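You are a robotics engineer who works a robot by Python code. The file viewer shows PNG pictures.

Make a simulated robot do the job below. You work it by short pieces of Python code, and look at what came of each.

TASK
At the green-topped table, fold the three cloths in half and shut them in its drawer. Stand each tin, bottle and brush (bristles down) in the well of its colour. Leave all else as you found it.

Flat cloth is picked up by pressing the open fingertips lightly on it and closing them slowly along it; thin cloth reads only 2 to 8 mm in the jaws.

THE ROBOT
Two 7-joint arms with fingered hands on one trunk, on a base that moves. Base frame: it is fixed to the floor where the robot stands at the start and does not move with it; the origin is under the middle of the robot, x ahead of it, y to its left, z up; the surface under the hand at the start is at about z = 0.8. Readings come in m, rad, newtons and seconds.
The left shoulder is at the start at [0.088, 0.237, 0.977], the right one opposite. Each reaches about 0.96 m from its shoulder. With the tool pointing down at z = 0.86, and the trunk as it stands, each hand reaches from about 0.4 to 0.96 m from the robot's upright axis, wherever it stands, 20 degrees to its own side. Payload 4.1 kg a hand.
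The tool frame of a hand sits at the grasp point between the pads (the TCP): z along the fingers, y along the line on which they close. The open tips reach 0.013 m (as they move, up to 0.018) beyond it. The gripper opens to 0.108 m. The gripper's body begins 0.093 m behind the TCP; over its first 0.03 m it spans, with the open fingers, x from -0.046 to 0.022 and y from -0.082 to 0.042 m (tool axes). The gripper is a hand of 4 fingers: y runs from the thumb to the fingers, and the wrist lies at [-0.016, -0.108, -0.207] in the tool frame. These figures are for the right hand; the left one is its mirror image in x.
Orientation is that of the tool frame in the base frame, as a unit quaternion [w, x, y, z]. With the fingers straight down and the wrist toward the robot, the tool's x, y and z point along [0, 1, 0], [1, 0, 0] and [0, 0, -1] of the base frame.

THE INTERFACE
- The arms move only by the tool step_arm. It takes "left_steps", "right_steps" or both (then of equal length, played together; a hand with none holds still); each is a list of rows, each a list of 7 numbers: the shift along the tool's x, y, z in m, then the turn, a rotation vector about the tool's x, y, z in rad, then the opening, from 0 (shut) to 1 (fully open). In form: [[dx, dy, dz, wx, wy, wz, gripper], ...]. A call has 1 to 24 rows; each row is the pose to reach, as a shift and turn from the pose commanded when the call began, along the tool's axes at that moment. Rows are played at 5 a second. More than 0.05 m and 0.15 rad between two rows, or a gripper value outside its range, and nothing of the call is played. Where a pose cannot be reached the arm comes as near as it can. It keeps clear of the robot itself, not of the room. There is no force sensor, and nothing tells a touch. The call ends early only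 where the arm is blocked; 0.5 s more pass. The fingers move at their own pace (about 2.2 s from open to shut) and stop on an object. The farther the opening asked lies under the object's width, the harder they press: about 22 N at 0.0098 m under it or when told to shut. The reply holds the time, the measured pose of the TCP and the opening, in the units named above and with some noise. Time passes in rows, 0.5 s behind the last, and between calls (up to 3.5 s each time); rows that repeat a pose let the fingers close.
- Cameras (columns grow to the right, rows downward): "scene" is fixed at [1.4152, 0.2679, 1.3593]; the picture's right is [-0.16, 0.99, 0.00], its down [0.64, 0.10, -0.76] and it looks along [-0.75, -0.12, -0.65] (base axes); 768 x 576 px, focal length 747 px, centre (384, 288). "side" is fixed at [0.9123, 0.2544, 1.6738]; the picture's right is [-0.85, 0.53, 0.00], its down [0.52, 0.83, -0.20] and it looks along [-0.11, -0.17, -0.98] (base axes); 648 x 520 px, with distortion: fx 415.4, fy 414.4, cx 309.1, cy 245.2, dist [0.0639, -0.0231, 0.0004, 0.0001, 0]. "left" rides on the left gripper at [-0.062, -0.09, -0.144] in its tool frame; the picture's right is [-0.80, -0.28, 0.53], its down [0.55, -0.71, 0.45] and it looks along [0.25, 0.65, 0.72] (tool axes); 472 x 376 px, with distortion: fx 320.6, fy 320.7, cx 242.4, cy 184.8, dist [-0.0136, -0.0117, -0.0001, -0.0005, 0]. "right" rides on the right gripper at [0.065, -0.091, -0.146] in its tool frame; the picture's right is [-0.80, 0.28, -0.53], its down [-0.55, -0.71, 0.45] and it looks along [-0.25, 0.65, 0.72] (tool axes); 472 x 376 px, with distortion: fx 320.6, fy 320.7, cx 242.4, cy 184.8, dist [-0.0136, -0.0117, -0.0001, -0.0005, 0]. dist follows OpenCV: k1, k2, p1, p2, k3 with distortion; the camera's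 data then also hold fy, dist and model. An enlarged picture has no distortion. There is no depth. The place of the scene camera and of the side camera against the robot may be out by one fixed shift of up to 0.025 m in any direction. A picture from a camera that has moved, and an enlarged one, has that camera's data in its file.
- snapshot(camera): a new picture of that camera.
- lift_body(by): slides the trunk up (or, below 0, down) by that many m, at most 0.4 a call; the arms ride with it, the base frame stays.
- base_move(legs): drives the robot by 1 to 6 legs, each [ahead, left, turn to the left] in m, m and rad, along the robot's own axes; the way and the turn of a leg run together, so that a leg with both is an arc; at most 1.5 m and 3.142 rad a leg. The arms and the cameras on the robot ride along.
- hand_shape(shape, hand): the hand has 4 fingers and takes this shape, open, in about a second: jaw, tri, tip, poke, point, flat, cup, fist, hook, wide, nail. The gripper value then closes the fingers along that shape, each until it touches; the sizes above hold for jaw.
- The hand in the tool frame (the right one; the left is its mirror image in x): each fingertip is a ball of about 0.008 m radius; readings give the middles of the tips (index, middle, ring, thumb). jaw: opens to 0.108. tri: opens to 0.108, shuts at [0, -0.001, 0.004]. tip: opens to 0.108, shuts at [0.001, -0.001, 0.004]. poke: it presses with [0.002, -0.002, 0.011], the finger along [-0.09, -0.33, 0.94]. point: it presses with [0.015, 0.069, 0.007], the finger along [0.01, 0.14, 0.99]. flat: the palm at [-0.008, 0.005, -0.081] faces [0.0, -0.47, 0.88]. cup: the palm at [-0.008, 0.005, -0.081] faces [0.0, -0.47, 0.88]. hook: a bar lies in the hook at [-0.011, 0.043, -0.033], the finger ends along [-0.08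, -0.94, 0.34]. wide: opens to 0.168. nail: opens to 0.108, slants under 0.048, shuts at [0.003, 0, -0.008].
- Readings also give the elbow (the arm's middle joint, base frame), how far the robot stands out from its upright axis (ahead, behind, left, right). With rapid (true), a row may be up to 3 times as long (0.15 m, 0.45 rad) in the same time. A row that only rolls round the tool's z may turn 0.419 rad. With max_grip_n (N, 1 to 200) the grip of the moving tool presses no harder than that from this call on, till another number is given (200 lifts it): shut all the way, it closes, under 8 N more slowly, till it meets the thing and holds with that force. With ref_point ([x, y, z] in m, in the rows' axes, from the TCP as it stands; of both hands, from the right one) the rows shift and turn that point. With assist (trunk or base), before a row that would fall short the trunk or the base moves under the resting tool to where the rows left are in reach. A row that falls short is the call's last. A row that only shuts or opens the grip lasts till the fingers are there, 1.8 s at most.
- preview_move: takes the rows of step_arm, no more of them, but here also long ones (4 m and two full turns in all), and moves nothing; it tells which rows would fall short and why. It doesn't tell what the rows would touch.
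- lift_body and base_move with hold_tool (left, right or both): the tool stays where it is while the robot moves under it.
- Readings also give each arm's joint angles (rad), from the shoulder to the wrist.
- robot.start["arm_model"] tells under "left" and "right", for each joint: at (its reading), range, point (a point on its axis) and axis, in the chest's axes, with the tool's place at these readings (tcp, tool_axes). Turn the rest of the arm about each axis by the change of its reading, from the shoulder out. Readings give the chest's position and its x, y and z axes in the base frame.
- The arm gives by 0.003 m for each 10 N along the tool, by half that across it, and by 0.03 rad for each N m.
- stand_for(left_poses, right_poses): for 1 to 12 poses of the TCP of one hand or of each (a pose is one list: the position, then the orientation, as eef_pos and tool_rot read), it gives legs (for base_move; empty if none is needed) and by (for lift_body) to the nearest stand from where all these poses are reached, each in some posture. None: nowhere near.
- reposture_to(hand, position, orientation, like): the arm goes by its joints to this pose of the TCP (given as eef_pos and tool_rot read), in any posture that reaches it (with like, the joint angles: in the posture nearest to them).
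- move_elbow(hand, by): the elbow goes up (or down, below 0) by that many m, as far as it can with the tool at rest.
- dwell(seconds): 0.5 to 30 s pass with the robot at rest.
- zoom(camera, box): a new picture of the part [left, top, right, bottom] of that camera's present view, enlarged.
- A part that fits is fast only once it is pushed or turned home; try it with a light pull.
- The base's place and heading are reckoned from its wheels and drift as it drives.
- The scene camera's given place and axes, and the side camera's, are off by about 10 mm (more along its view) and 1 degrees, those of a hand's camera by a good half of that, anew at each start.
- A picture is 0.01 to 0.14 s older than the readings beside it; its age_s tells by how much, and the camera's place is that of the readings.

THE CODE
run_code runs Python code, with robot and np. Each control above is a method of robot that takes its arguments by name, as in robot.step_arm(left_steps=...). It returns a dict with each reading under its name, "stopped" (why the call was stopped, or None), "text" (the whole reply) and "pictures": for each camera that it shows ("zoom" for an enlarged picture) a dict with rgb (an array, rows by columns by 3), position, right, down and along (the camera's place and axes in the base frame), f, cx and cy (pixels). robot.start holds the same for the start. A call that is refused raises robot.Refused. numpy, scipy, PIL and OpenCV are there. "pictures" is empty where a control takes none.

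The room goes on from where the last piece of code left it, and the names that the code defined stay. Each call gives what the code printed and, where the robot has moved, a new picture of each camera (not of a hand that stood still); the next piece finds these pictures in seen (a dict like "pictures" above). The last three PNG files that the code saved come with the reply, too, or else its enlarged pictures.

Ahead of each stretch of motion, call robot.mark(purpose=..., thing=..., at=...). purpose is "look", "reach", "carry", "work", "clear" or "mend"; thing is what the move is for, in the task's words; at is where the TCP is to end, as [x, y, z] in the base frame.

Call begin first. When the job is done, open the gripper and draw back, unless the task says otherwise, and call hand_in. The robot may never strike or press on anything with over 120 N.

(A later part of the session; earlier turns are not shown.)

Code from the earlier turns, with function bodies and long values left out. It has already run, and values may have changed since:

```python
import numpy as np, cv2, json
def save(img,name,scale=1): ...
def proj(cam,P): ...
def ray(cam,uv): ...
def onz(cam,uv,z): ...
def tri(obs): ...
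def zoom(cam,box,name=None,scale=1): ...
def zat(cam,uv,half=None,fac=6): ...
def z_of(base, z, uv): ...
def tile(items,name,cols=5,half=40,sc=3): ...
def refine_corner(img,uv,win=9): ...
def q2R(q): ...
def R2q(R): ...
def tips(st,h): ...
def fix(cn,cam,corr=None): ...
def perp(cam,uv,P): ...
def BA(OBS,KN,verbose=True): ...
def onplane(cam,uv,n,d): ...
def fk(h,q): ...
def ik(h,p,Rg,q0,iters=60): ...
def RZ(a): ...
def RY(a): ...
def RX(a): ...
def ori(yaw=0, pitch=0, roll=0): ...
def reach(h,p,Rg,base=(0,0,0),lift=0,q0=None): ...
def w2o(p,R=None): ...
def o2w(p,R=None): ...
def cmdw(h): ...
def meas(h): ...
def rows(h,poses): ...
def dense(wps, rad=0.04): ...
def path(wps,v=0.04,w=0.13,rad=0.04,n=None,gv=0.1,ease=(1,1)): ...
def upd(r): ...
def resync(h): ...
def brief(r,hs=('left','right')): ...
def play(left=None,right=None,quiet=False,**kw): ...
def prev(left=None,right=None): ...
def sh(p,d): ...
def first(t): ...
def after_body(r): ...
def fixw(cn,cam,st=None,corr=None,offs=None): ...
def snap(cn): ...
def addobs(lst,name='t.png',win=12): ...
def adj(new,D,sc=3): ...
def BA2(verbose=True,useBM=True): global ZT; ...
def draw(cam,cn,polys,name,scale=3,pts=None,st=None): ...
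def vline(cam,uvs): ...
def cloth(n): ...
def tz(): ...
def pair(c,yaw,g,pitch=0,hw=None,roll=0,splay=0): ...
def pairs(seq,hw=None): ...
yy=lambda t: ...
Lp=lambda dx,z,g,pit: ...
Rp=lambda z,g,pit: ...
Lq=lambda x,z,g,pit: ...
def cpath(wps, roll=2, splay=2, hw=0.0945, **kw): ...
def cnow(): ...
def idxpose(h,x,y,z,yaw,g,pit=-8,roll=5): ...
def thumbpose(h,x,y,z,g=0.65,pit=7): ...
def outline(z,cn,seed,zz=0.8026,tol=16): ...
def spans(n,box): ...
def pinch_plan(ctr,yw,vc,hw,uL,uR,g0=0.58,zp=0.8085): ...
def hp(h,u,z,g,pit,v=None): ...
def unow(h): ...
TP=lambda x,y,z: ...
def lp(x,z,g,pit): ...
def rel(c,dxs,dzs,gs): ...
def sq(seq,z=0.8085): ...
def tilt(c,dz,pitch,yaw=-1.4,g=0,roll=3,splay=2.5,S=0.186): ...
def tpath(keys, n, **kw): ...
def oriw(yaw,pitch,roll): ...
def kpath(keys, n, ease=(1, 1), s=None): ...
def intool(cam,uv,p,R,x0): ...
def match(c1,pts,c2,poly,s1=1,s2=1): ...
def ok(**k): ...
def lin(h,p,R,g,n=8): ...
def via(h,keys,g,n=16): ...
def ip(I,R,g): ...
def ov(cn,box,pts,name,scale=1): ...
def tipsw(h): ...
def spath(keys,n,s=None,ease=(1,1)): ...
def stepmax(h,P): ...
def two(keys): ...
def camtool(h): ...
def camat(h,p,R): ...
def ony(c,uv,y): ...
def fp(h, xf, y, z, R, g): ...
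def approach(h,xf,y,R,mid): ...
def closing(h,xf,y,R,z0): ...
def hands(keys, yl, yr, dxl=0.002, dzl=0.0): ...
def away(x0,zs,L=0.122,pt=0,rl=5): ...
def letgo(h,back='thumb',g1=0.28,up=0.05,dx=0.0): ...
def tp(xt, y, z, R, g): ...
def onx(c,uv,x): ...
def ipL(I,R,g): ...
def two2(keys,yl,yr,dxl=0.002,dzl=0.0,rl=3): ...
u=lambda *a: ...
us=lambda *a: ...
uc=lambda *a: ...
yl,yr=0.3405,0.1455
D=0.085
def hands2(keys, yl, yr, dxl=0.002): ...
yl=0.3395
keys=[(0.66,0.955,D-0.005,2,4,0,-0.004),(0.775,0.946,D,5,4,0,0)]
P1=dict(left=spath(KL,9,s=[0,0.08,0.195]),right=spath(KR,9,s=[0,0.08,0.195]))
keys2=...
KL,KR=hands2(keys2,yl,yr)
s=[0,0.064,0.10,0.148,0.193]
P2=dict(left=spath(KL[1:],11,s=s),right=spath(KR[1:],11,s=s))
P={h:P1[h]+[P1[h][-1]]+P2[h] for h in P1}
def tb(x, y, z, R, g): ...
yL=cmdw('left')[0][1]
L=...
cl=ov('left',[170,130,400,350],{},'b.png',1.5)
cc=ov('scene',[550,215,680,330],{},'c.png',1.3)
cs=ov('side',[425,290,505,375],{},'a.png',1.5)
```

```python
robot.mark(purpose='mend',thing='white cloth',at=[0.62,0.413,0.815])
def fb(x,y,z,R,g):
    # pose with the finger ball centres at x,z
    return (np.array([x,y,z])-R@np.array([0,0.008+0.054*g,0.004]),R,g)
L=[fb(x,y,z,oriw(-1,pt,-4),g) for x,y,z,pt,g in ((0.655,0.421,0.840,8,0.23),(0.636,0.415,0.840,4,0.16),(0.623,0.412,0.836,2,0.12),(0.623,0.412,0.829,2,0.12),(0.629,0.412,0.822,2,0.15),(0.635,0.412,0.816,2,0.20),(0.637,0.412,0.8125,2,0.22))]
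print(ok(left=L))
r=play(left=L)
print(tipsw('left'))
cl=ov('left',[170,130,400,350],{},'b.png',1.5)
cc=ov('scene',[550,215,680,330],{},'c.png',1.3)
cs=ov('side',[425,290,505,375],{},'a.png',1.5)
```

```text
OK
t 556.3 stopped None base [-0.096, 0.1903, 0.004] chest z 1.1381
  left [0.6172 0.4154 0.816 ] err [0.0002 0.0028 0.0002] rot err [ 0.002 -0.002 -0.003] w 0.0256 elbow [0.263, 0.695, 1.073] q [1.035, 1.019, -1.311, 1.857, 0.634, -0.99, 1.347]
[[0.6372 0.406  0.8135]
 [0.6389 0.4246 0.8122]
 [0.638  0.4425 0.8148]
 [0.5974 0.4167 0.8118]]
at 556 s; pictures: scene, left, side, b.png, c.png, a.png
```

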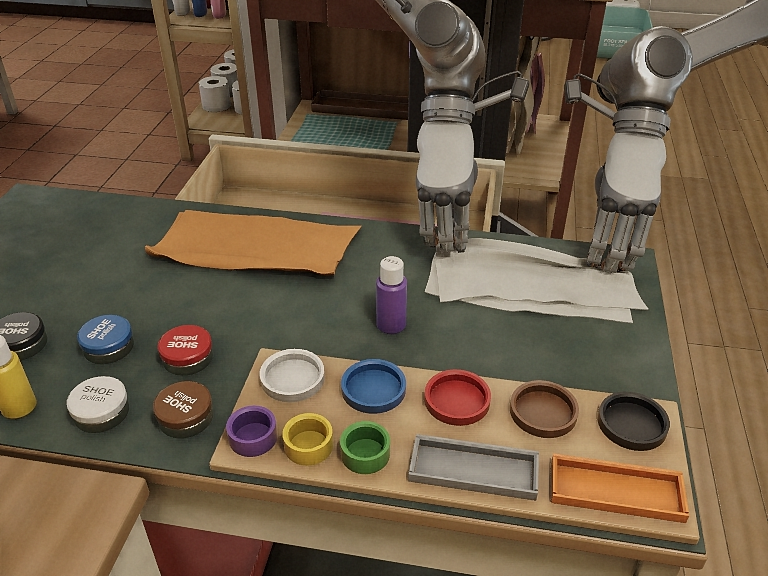

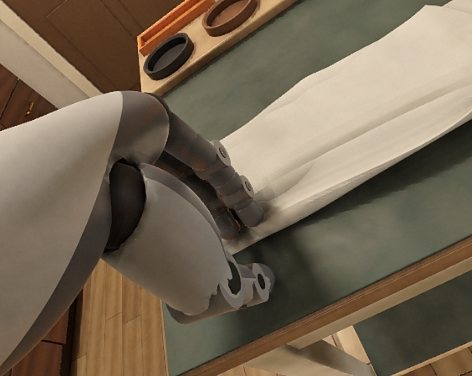

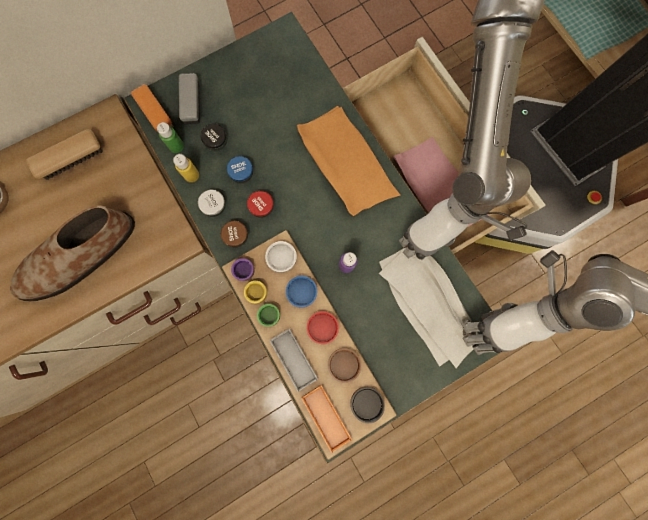

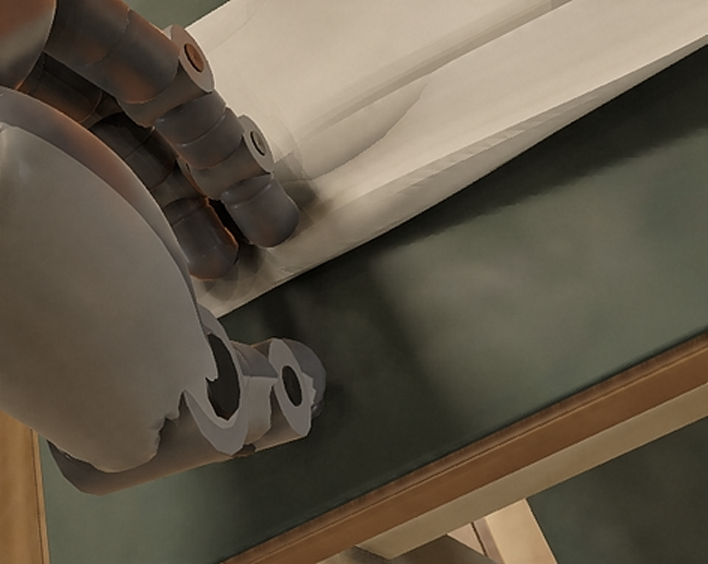

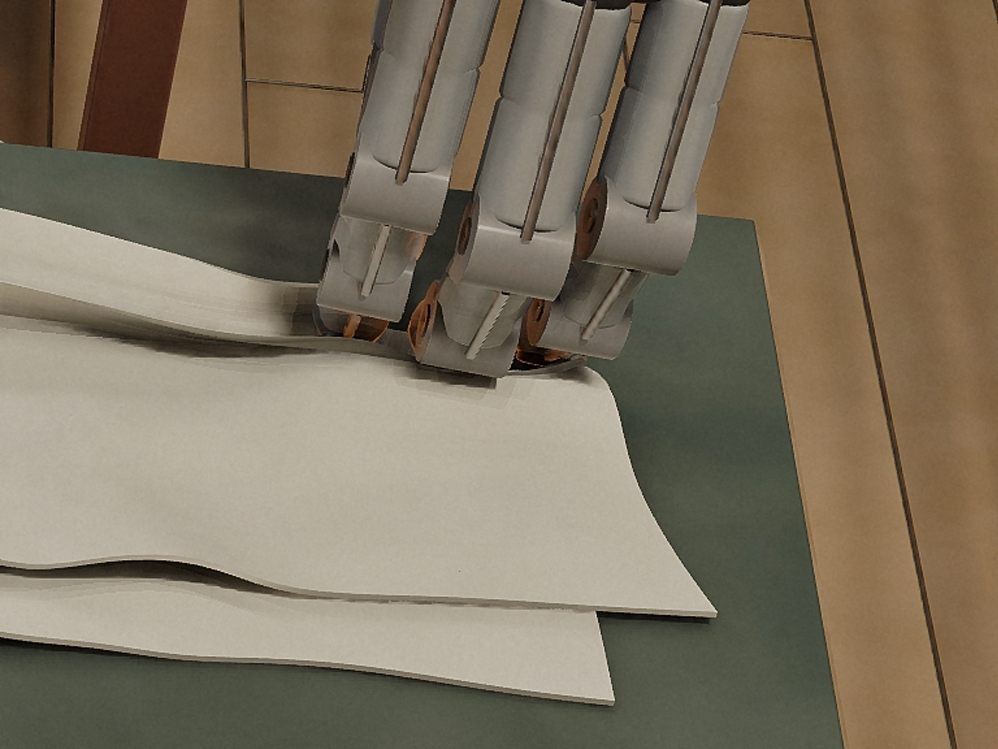

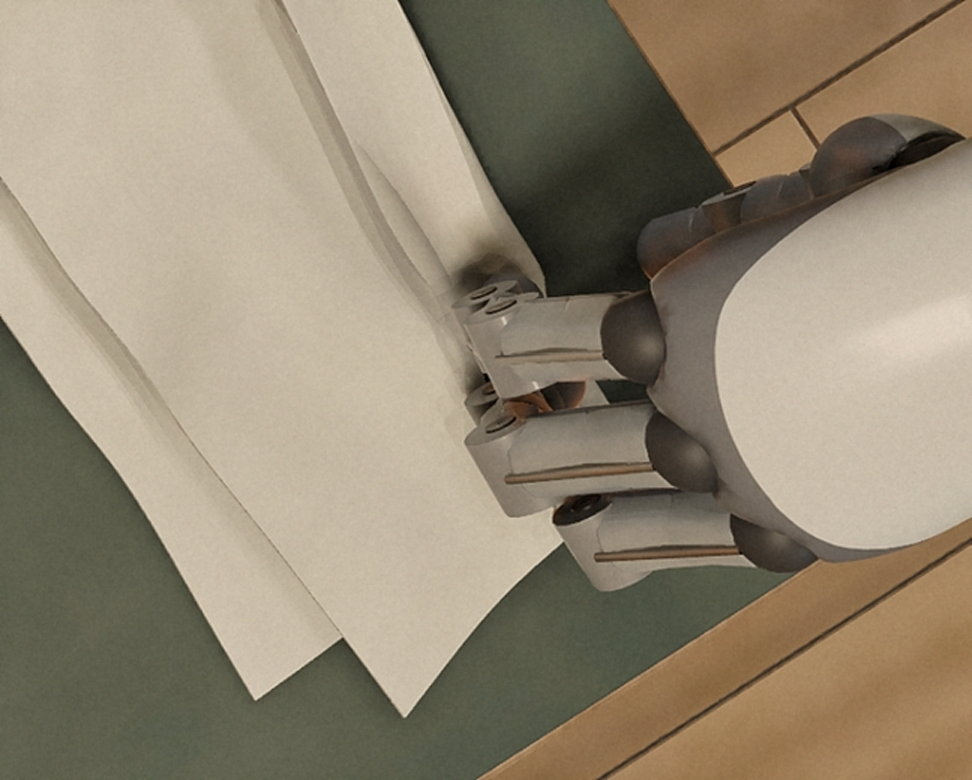

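```python
print('edge'); match(cl,[(220,316),(280,283),(360,245),(450,200),(550,140),(650,80)],cs,[(370,-70),(402,0),(445,100),(490,180),(535,255),(548,295),(610,405)],1.5,1.5)
print('ruck'); match(cl,[(310,135),(380,100),(460,55),(540,10)],cs,[(240,-70),(275,0),(320,110),(370,220),(430,305),(470,360)],1.5,1.5)
print('ruck2'); match(cl,[(330,178),(380,140),(420,95)],cs,[(355,140),(400,205),(445,275),(470,310)],1.5,1.5)
print('ruck s'); match(cc,[(400,362),(330,350),(240,345),(120,315),(10,285)],cs,[(240,-70),(285,0),(330,110),(380,220),(440,305),(480,360)],1.3,1.5)
c2=ov('left',[215,165,355,275],{},'b.png',1.5)
c1=ov('scene',[575,240,655,300],{},'c.png',1.3)
```

```text
edge
(220, 316) [0.6251 0.4301 0.8031] 0.0004
(280, 283) [0.6239 0.4125 0.8044] 0.0003
(360, 245) [0.6208 0.3903 0.8063] 0.0003
(450, 200) [0.6189 0.3667 0.8069] 0.0004
(550, 140) [0.616  0.342  0.8125] 0.0003
(650, 80) [0.6136 0.3208 0.8177] 0.0016
ruck
(310, 135) [0.651  0.3881 0.8145] 0.0001
(380, 100) [0.6497 0.3687 0.8136] 0.0001
(460, 55) [0.6465 0.3469 0.8163] 0.0005
(540, 10) [0.643  0.3273 0.8193] 0.0001
ruck2
(330, 178) [0.6417 0.3896 0.8072] 0.0003
(380, 140) [0.642  0.3738 0.8096] 0.0001
(420, 95) [0.6436 0.3601 0.8147] 0.0001
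ruck s
(400, 362) [0.6472 0.4151 0.8101] 0.0021
(330, 350) [0.6481 0.4027 0.8122] 0.0
(240, 345) [0.6482 0.386  0.8115] 0.0001
(120, 315) [0.6471 0.363  0.8151] 0.0003
(10, 285) [0.6433 0.3417 0.817 ] 0.0004
at 556 s; pictures: b.png, c.png
```

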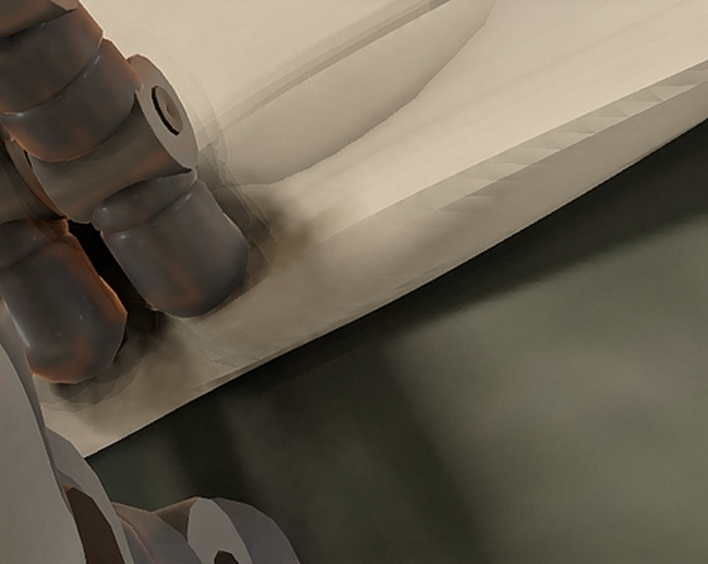

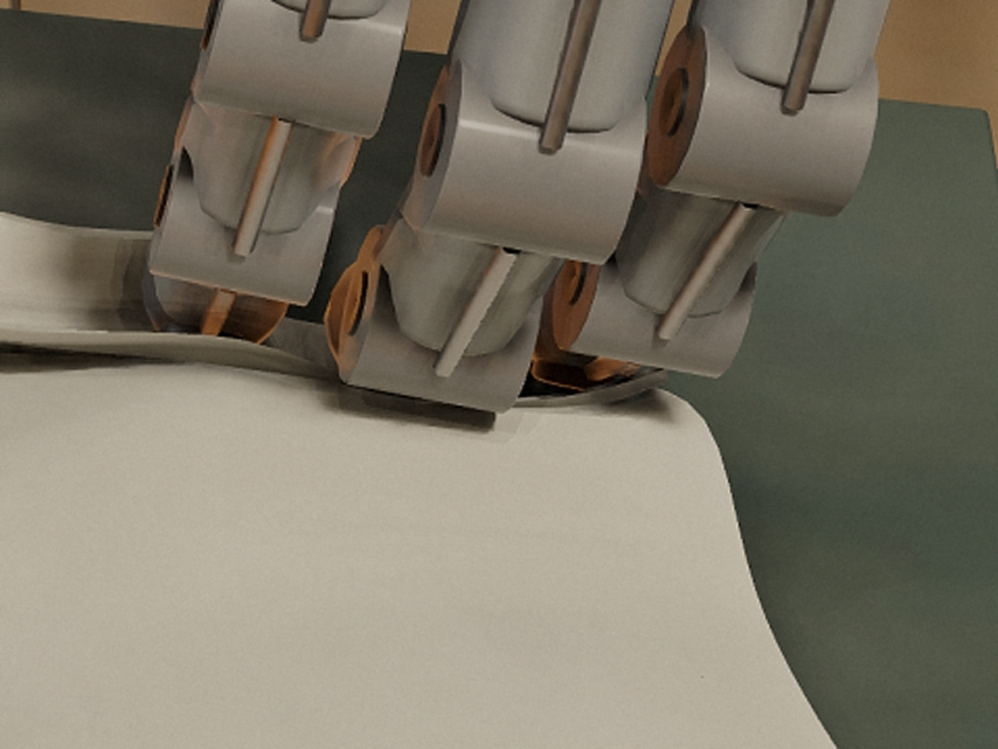

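```python
R=oriw(-1,2,-4)
L=[fb(x,0.412,z,R,g) for x,z,g in ((0.632,0.8135,0.22),(0.626,0.8145,0.22),(0.620,0.816,0.22),(0.617,0.820,0.22),(0.620,0.829,0.22),(0.630,0.833,0.24))]
r=play(left=L)
print(tipsw('left'))
cl=ov('left',[170,130,400,350],{},'b.png',1.5)
cc=ov('scene',[550,215,680,330],{},'c.png',1.3)
cs=ov('side',[425,290,505,375],{},'a.png',1.5)
```

```text
t 558.0 stopped None base [-0.096, 0.1903, 0.004] chest z 1.1381
  left [0.6083 0.4155 0.8358] err [-0.0006  0.0028 -0.0005] rot err [-0.001  0.    -0.003] w 0.0269 elbow [0.259, 0.702, 1.083] q [1.047, 1.049, -1.29, 1.915, 0.66, -1.026, 1.347]
[[0.6288 0.4059 0.8338]
 [0.63   0.4246 0.8319]
 [0.6299 0.4421 0.8339]
 [0.588  0.4167 0.8326]]
at 558 s; pictures: scene, left, side, b.png, c.png, a.png
```

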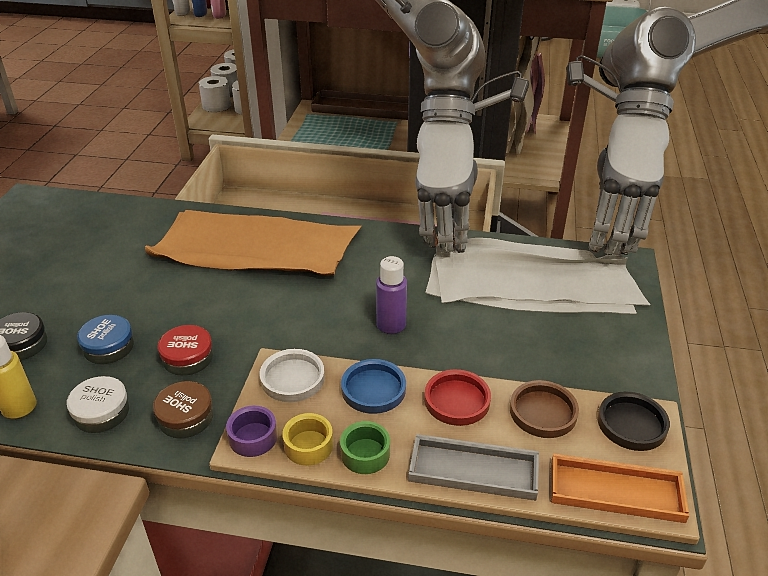

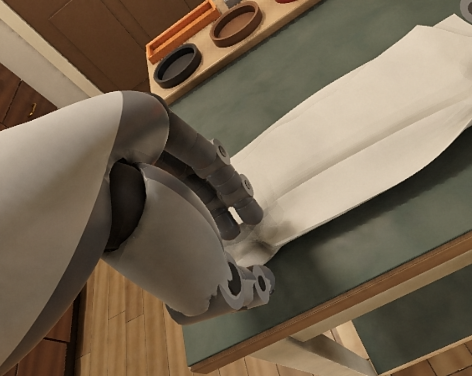

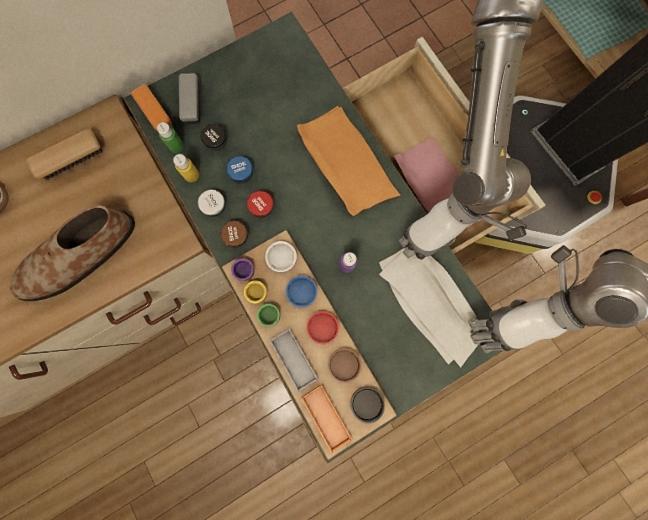

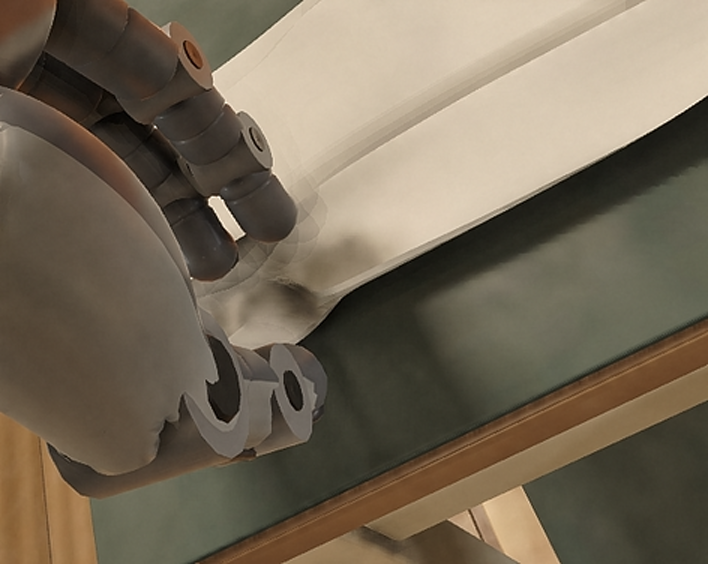

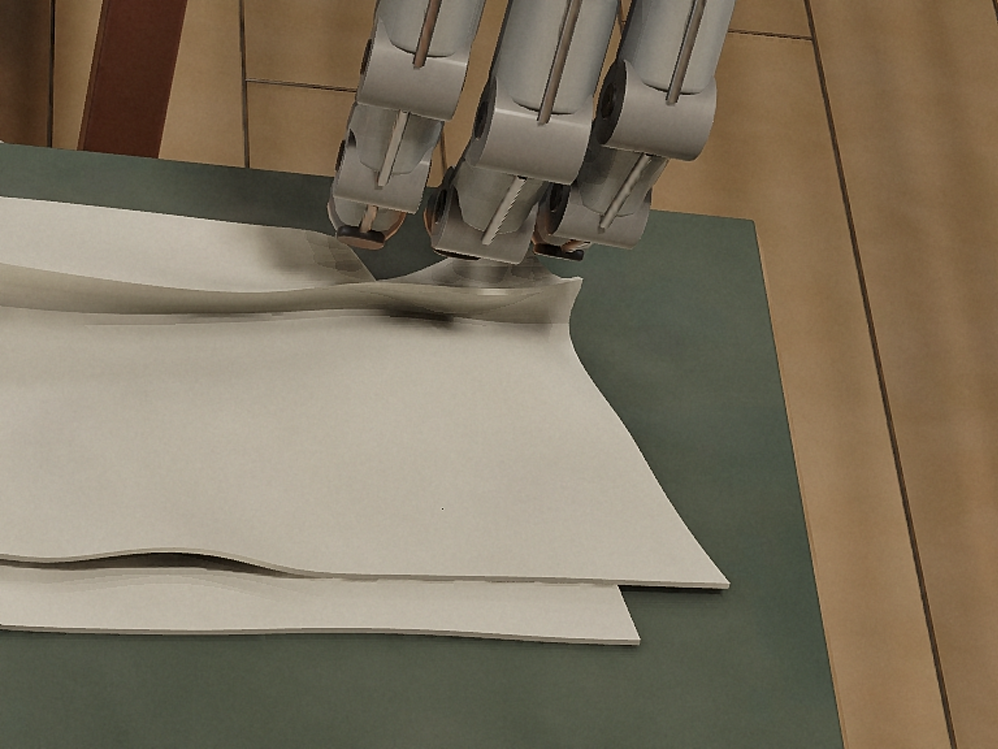

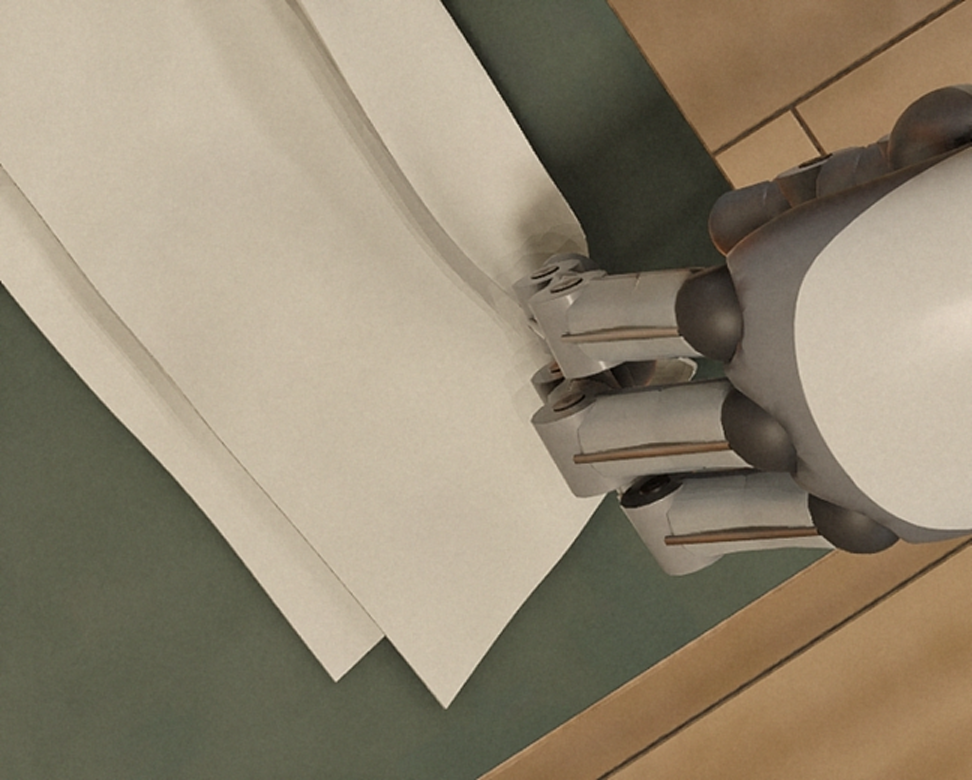

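```python
print('topL',tri([(cs,us(446,709)),(cc,uc(729,585))]))
print('underL',tri([(cs,us(336,682)),(cc,uc(640,642))]))
for q in ((0,285),(120,420),(200,505),(280,605)): print('under hem',onz(cs,us(*q),0.802))
for q in ((80,275),(200,425),(300,540)): print('top hem',onz(cs,us(*q),0.806))
print('edge'); match(cl,[(345,295),(420,252),(500,212),(600,160)],cs,[(400,-60),(442,0),(500,100),(550,180),(585,235),(590,260)],1.5,1.5)
print('edge sc'); match(cl,[(300,342),(320,322),(345,295)],cc,[(0,198),(150,212),(300,230),(335,238),(375,280),(410,275),(445,258),(540,258)],1.5,1.3)
for q in ((300,342),(320,322),(345,295)): print(onz(cl,us(*q),0.805))
print('ruck'); match(cl,[(215,290),(260,265),(325,182),(400,135),(500,78)],cc,[(0,265),(120,285),(240,291),(320,286),(380,281),(480,290),(550,285),(580,277)],1.5,1.3)
print('ruck s'); match(cc,[(380,281),(320,286),(240,291),(120,285),(10,267)],cs,[(260,-70),(300,0),(350,100),(400,185),(450,245),(510,295),(560,340)],1.3,1.5)
c2=ov('left',[205,185,345,295],{},'b.png',1.5)
c1=ov('scene',[575,230,655,290],{},'c.png',1.3)
```

```text
topL (array([0.6966, 0.4728, 0.8034]), [9.383040622010275e-05, 9.383040622004827e-05])
underL (array([0.7136, 0.4555, 0.8019]), [4.510393408941274e-05, 4.51039340896759e-05])
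under hem [[0.7275 0.3441 0.802 ]]
under hem [[0.7216 0.3832 0.802 ]]
under hem [[0.7171 0.4081 0.802 ]]
under hem [[0.7145 0.4354 0.802 ]]
top hem [[0.7116 0.3514 0.806 ]]
top hem [[0.7078 0.393  0.806 ]]
top hem [[0.7034 0.4254 0.806 ]]
edge
(345, 295) [0.6109 0.4015 0.8111] 0.0001
(420, 252) [0.6103 0.38   0.8124] 0.0004
(500, 212) [0.609  0.3585 0.8127] 0.0002
(600, 160) [0.6079 0.3334 0.8132] 0.0002
edge sc
(300, 342) [0.6098 0.419  0.8033] 0.0001
(320, 322) [0.6103 0.4112 0.8063] 0.0
(345, 295) [0.6101 0.4012 0.8123] 0.0
[[0.609  0.4185 0.805 ]]
[[0.6112 0.4116 0.805 ]]
[[0.6145 0.4027 0.805 ]]
ruck
(215, 290) [0.6287 0.4325 0.8157] 0.0001
(260, 265) [0.6286 0.4182 0.8154] 0.0001
(325, 182) [0.6387 0.3926 0.8187] 0.0002
(400, 135) [0.6403 0.3694 0.8176] 0.0001
(500, 78) [0.6391 0.3407 0.8184] 0.0001
ruck s
(380, 281) [0.6339 0.4117 0.8192] 0.0002
(320, 286) [0.637  0.4003 0.8189] 0.0001
(240, 291) [0.6409 0.385  0.8189] 0.0002
(120, 285) [0.6413 0.3627 0.818 ] 0.0003
(10, 267) [0.6391 0.3415 0.8182] 0.0005
at 558 s; pictures: b.png, c.png
```

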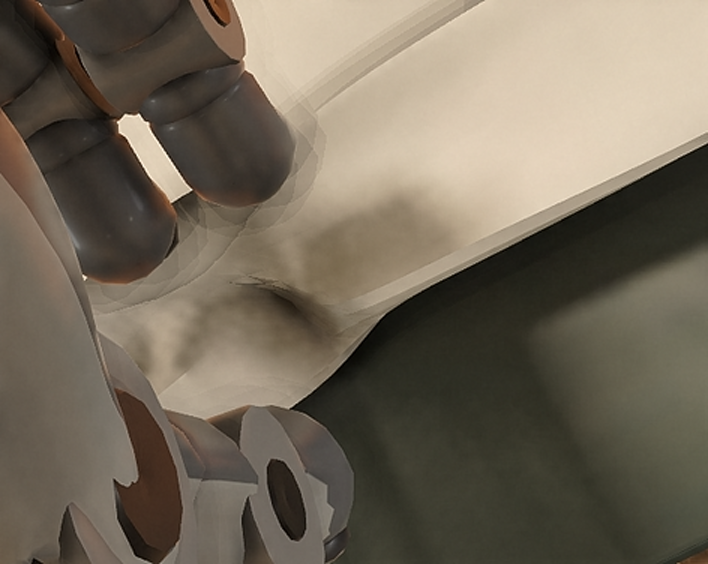

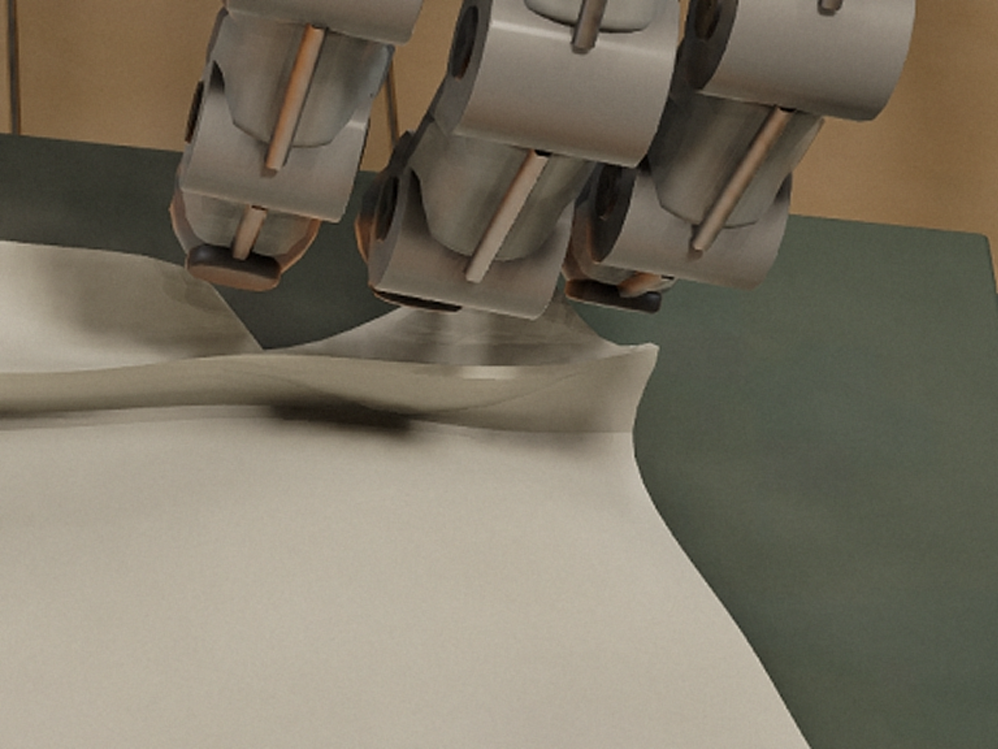

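```python
R=oriw(-1,5,-4)
L=[fb(x,0.410,z,R,g) for x,z,g in ((0.635,0.828,0.25),(0.635,0.820,0.25),(0.635,0.8155,0.25),(0.633,0.815,0.21),(0.631,0.815,0.16),(0.628,0.8145,0.11),(0.626,0.8145,0.06),(0.625,0.8145,0.02),(0.624,0.8145,0),(0.624,0.8145,0))]
r=play(left=L)
print(tipsw('left'))
cl=ov('left',[170,130,400,350],{},'b.png',1.5)
cc=ov('scene',[550,215,680,330],{},'c.png',1.3)
```

```text
t 562.9 stopped None base [-0.096, 0.1903, 0.004] chest z 1.1379
  left [0.6156 0.4128 0.8182] err [-0.0001  0.0024  0.0004] rot err [-0.002 -0.001 -0.003] w 0.0 elbow [0.257, 0.699, 1.066] q [1.007, 1.025, -1.304, 1.883, 0.543, -0.986, 1.395]
[[0.62   0.4029 0.8135]
 [0.6194 0.4222 0.812 ]
 [0.6181 0.4403 0.8156]
 [0.607  0.4117 0.8126]]
at 563 s; pictures: scene, left, side, b.png, c.png
```

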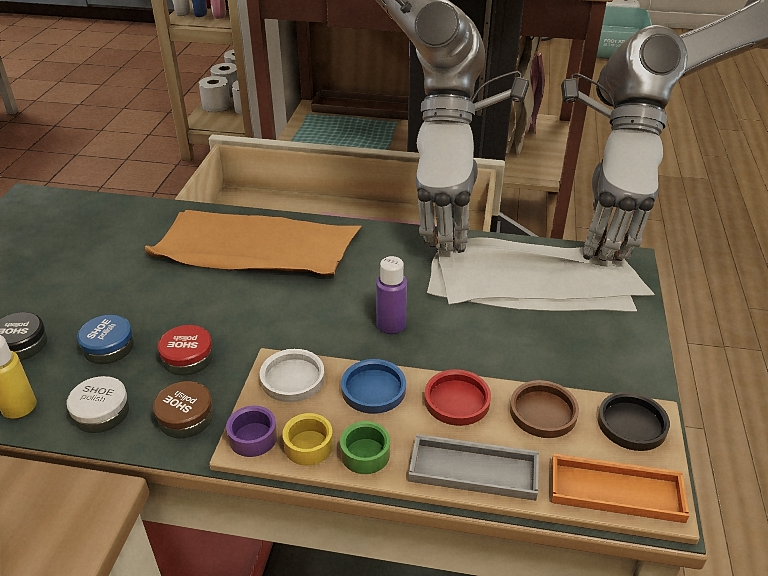

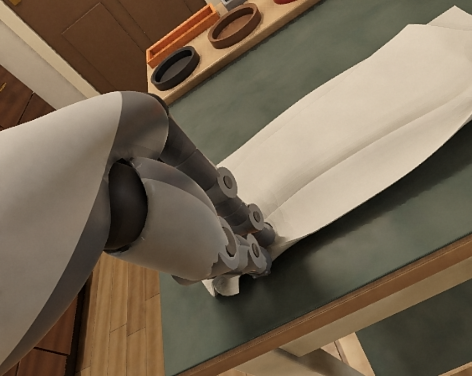

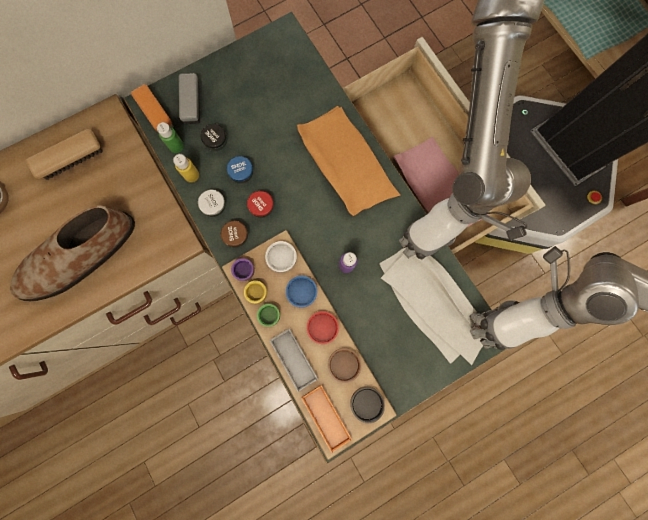

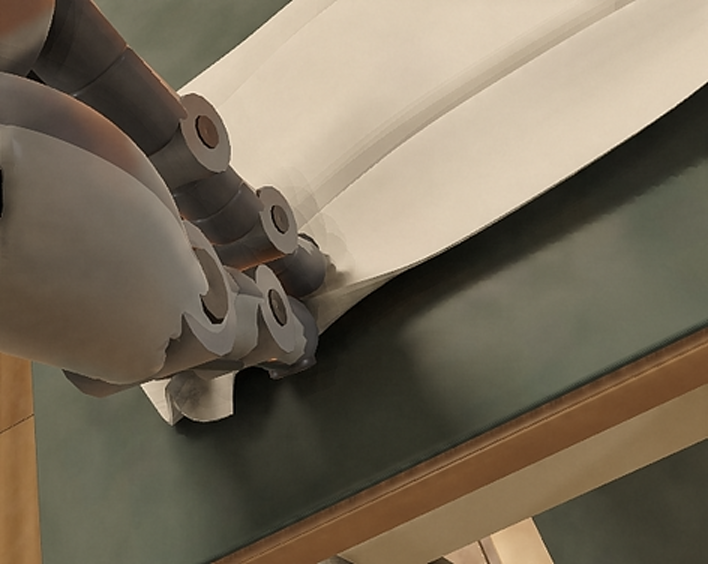

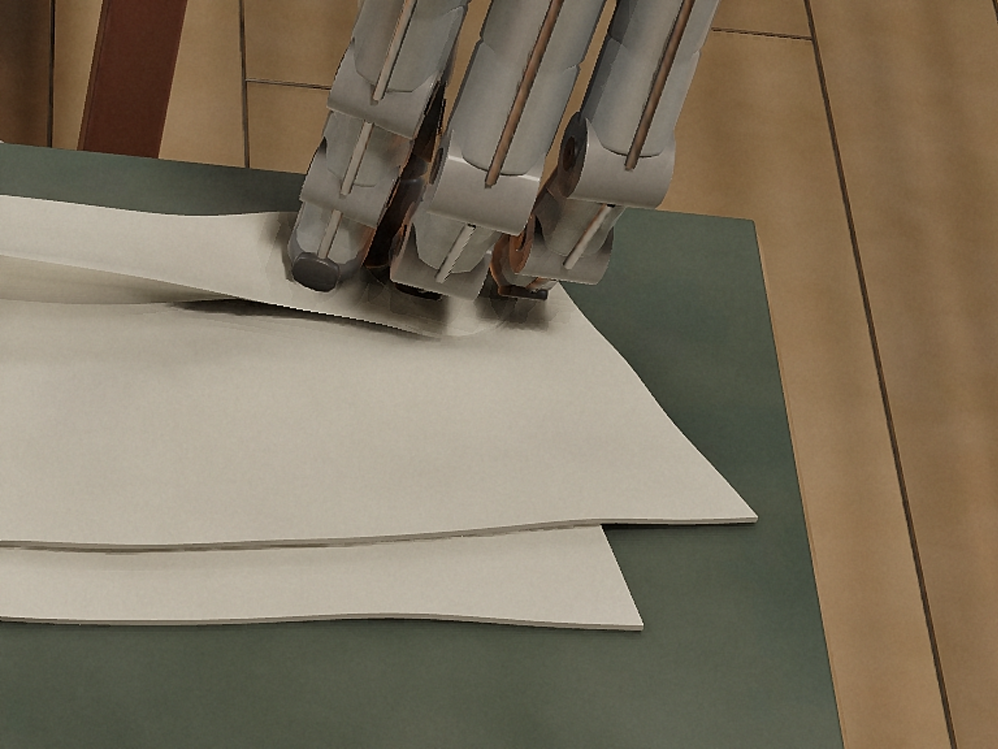

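```python
robot.mark(purpose='carry',thing='white cloth',at=[0.365,-0.04,0.84])
yl=0.327
keys=[(0.628,0.855,D,1,4,-0.010,-0.002),(0.628,0.915,D,0,5,-0.003,0),(0.60,0.955,D-0.03,0,5,0,0)]
KL,KR=hands2(keys,yl,yr)
s=[0,0.04,0.10,0.16]
P=dict(left=spath(KL,9,s=s),right=spath(KR,9,s=s))
print(ok(**P))
if ok(**P)=='OK':
    r=play(**P)
    cl=ov('left',[170,100,472,376],{},'b.png',1.3)
    cs=ov('side',[400,200,560,360],{},'c.png',1.5)
    cc=ov('scene',[390,100,670,280],{},'a.png',1.3)
```

```text
OK
t 565.5 stopped None base [-0.096, 0.1903, 0.004] chest z 1.1361
  left [0.6015 0.3853 0.9551] err [-0.0005  0.0033  0.0001] rot err [ 0.001 -0.002 -0.003] w 0.0 elbow [0.275, 0.694, 1.155] q [1.276, 1.098, -1.239, 2.009, 0.946, -1.18, 1.323]
  right [0.5984 0.2021 0.9554] err [0.0004 0.0016 0.0004] rot err [-0.005 -0.002 -0.002] w 0.0 elbow [0.355, -0.096, 1.308] q [1.92, 0.648, -1.841, 1.487, -1.765, 0.904, -1.695]
at 567 s; pictures: scene, right, left, side, b.png, c.png, a.png
```

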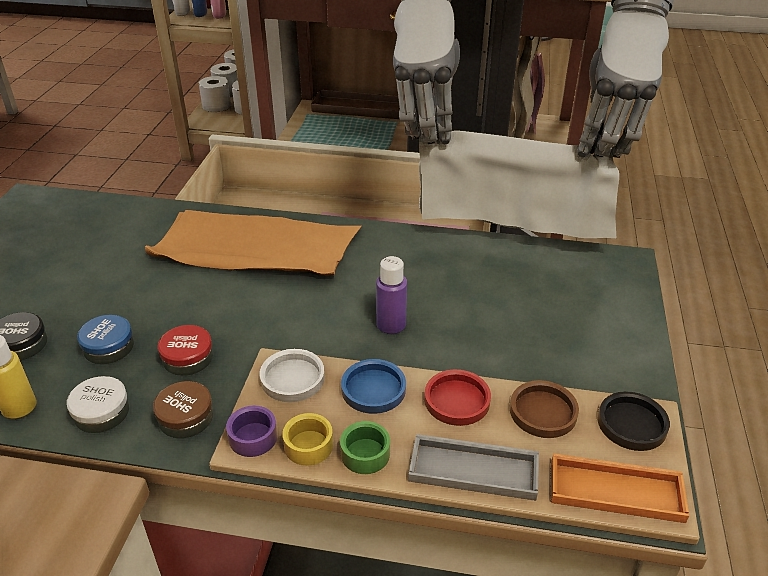

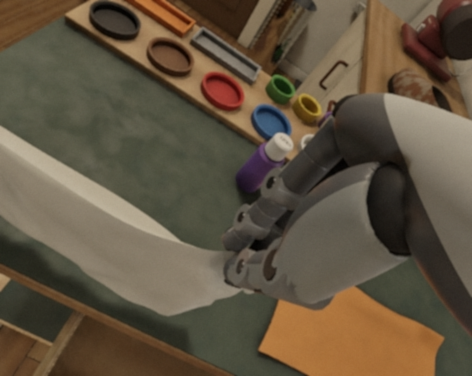

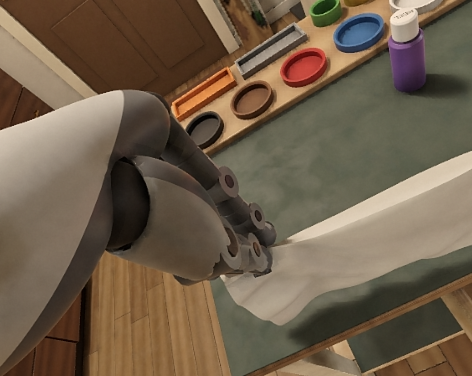

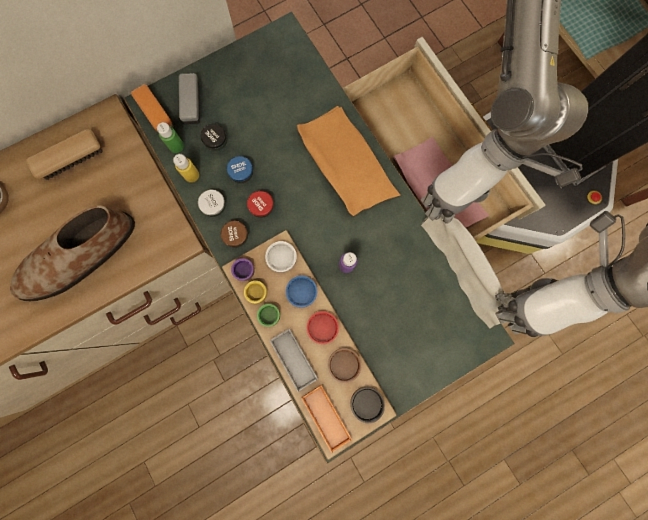

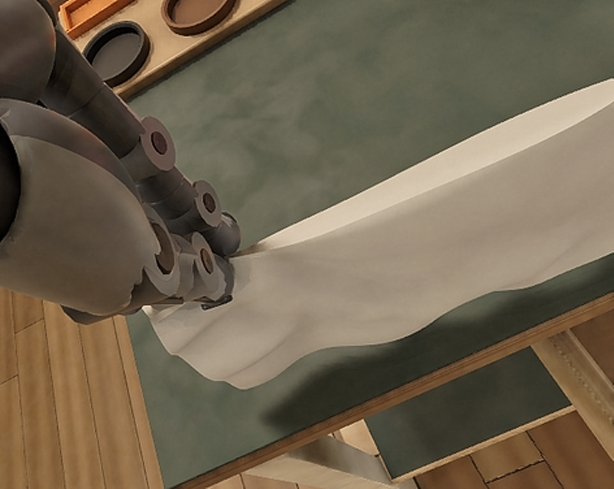

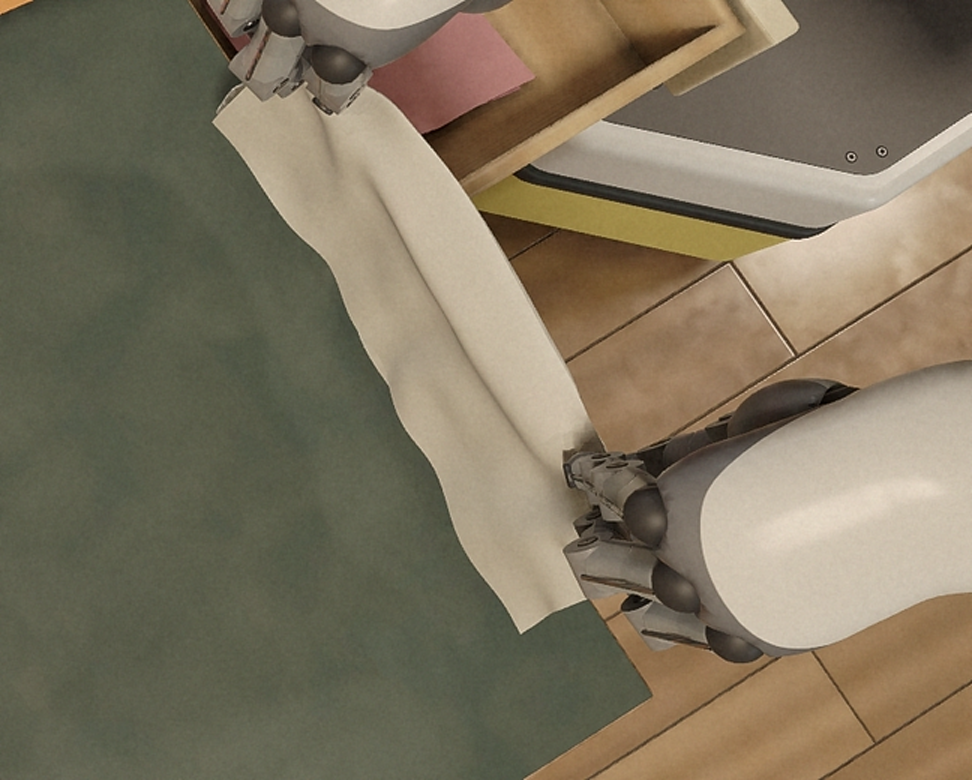

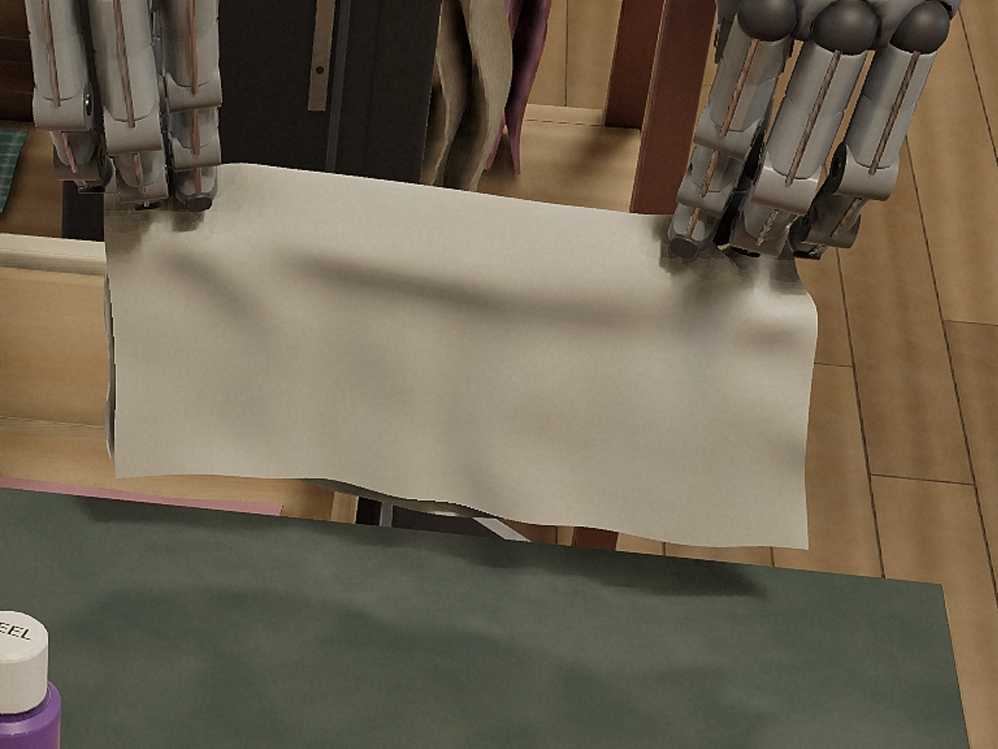

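```python
print('R far',tri([(cs,us(213,122)),(cc,uc(116,476))]))
print('L far',tri([(cs,us(521,633)),(cc,uc(808,549))]))
print('near hem mid',[onx(cc,uc(440,514),x) for x in (0.58,0.59,0.6)],'far',onx(cc,uc(440,500),0.603))
for z in (0.83,0.84,0.85,0.86): print(onz(cl,uc(243,389),z),onz(cl,uc(225,382),z),onz(cl,uc(178,354),z))
print(tipsw('left'),tipsw('right'))
c1=ov('left',[200,240,330,340],{},'b.png',1.5)
```

```text
R far (array([0.6007, 0.1888, 0.8334]), [7.677614185988167e-05, 7.677614185982239e-05])
L far (array([0.6207, 0.4326, 0.8416]), [2.7141458569156755e-05, 2.7141458569322326e-05])
near hem mid [array([0.58  , 0.3079, 0.8153]), array([0.59  , 0.3073, 0.8221]), array([0.6   , 0.3068, 0.8288])] far [0.603  0.306  0.8368]
[[0.5935 0.4213 0.83  ]] [[0.6006 0.4291 0.83  ]] [[0.6254 0.4492 0.83  ]]
[[0.5904 0.4184 0.84  ]] [[0.5972 0.4259 0.84  ]] [[0.6212 0.4453 0.84  ]]
[[0.5873 0.4155 0.85  ]] [[0.5939 0.4227 0.85  ]] [[0.617  0.4414 0.85  ]]
[[0.5842 0.4126 0.86  ]] [[0.5906 0.4195 0.86  ]] [[0.6127 0.4375 0.86  ]]
[[0.6044 0.375  0.9513]
 [0.6017 0.3949 0.9515]
 [0.6019 0.4127 0.9516]
 [0.5935 0.3842 0.9499]] [[0.5991 0.2105 0.9517]
 [0.5997 0.1931 0.9493]
 [0.5988 0.1756 0.9524]
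 [0.5842 0.2023 0.9514]]
at 570 s; pictures: b.png
```

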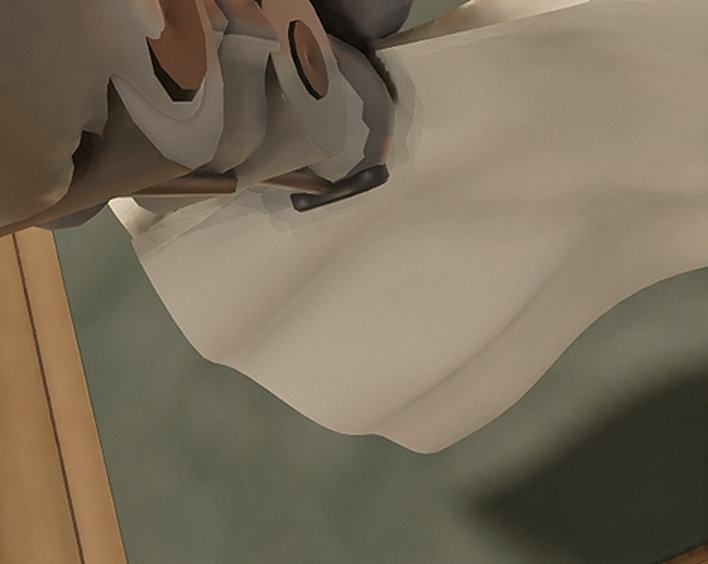

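```python
robot.mark(purpose='carry',thing='white cloth',at=[0.503,-0.043,0.716])
dyF=-0.134-yr
keys=[(0.51,0.945,-0.06,0,5,0,0),(0.41,0.895,-0.21,0,5,0,0.001),(0.36,0.830,dyF,0,5,0,0.002)]
KL,KR=hands2(keys,yl,yr)
s=[0,0.145,0.33,0.44]
P1=dict(left=spath(KL,16,s=s),right=spath(KR,16,s=s))
keys2=[(0.36,0.830,dyF,0,5,0,0.002),(0.418,0.800,dyF,0,5,0,0.002),(0.446,0.780,dyF,0,5,0,0.002),(0.478,0.750,dyF,0,4,0,0.003),(0.503,0.714,dyF,0,4,0,0.005)]
KL,KR=hands2(keys2,yl,yr)
s=[0,0.066,0.10,0.145,0.19]
P2=dict(left=spath(KL[1:],12,s=s),right=spath(KR[1:],12,s=s))
print(ok(**P1),stepmax('left',P1['left']))
if ok(**P1)=='OK':
    r=play(**P1)
    print(ok(**P2))
    cc=ov('scene',[170,80,390,230],{},'a.png',1.3)
    cs=ov('side',[390,40,510,175],{},'c.png',1.5)
```

```text
OK (np.float64(0.032), 0.0)
t 575.0 stopped None base [-0.096, 0.1903, 0.004] chest z 1.1374
  left [0.3606 0.0483 0.8309] err [-0.0014  0.0008 -0.0011] rot err [ 0.001 -0.002 -0.003] w 0.0 elbow [0.364, 0.41, 1.035] q [1.286, 0.237, -1.553, 2.14, 0.583, -1.789, 2.128]
  right [ 0.3561 -0.134   0.8293] err [-0.0019  0.     -0.0007] rot err [-0.004 -0.001 -0.003] w 0.0 elbow [0.14, -0.384, 1.263] q [1.658, 1.593, -2.098, 2.379, -2.55, 0.764, -1.482]
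OK
at 576 s; pictures: scene, right, left, side, a.png, c.png
```

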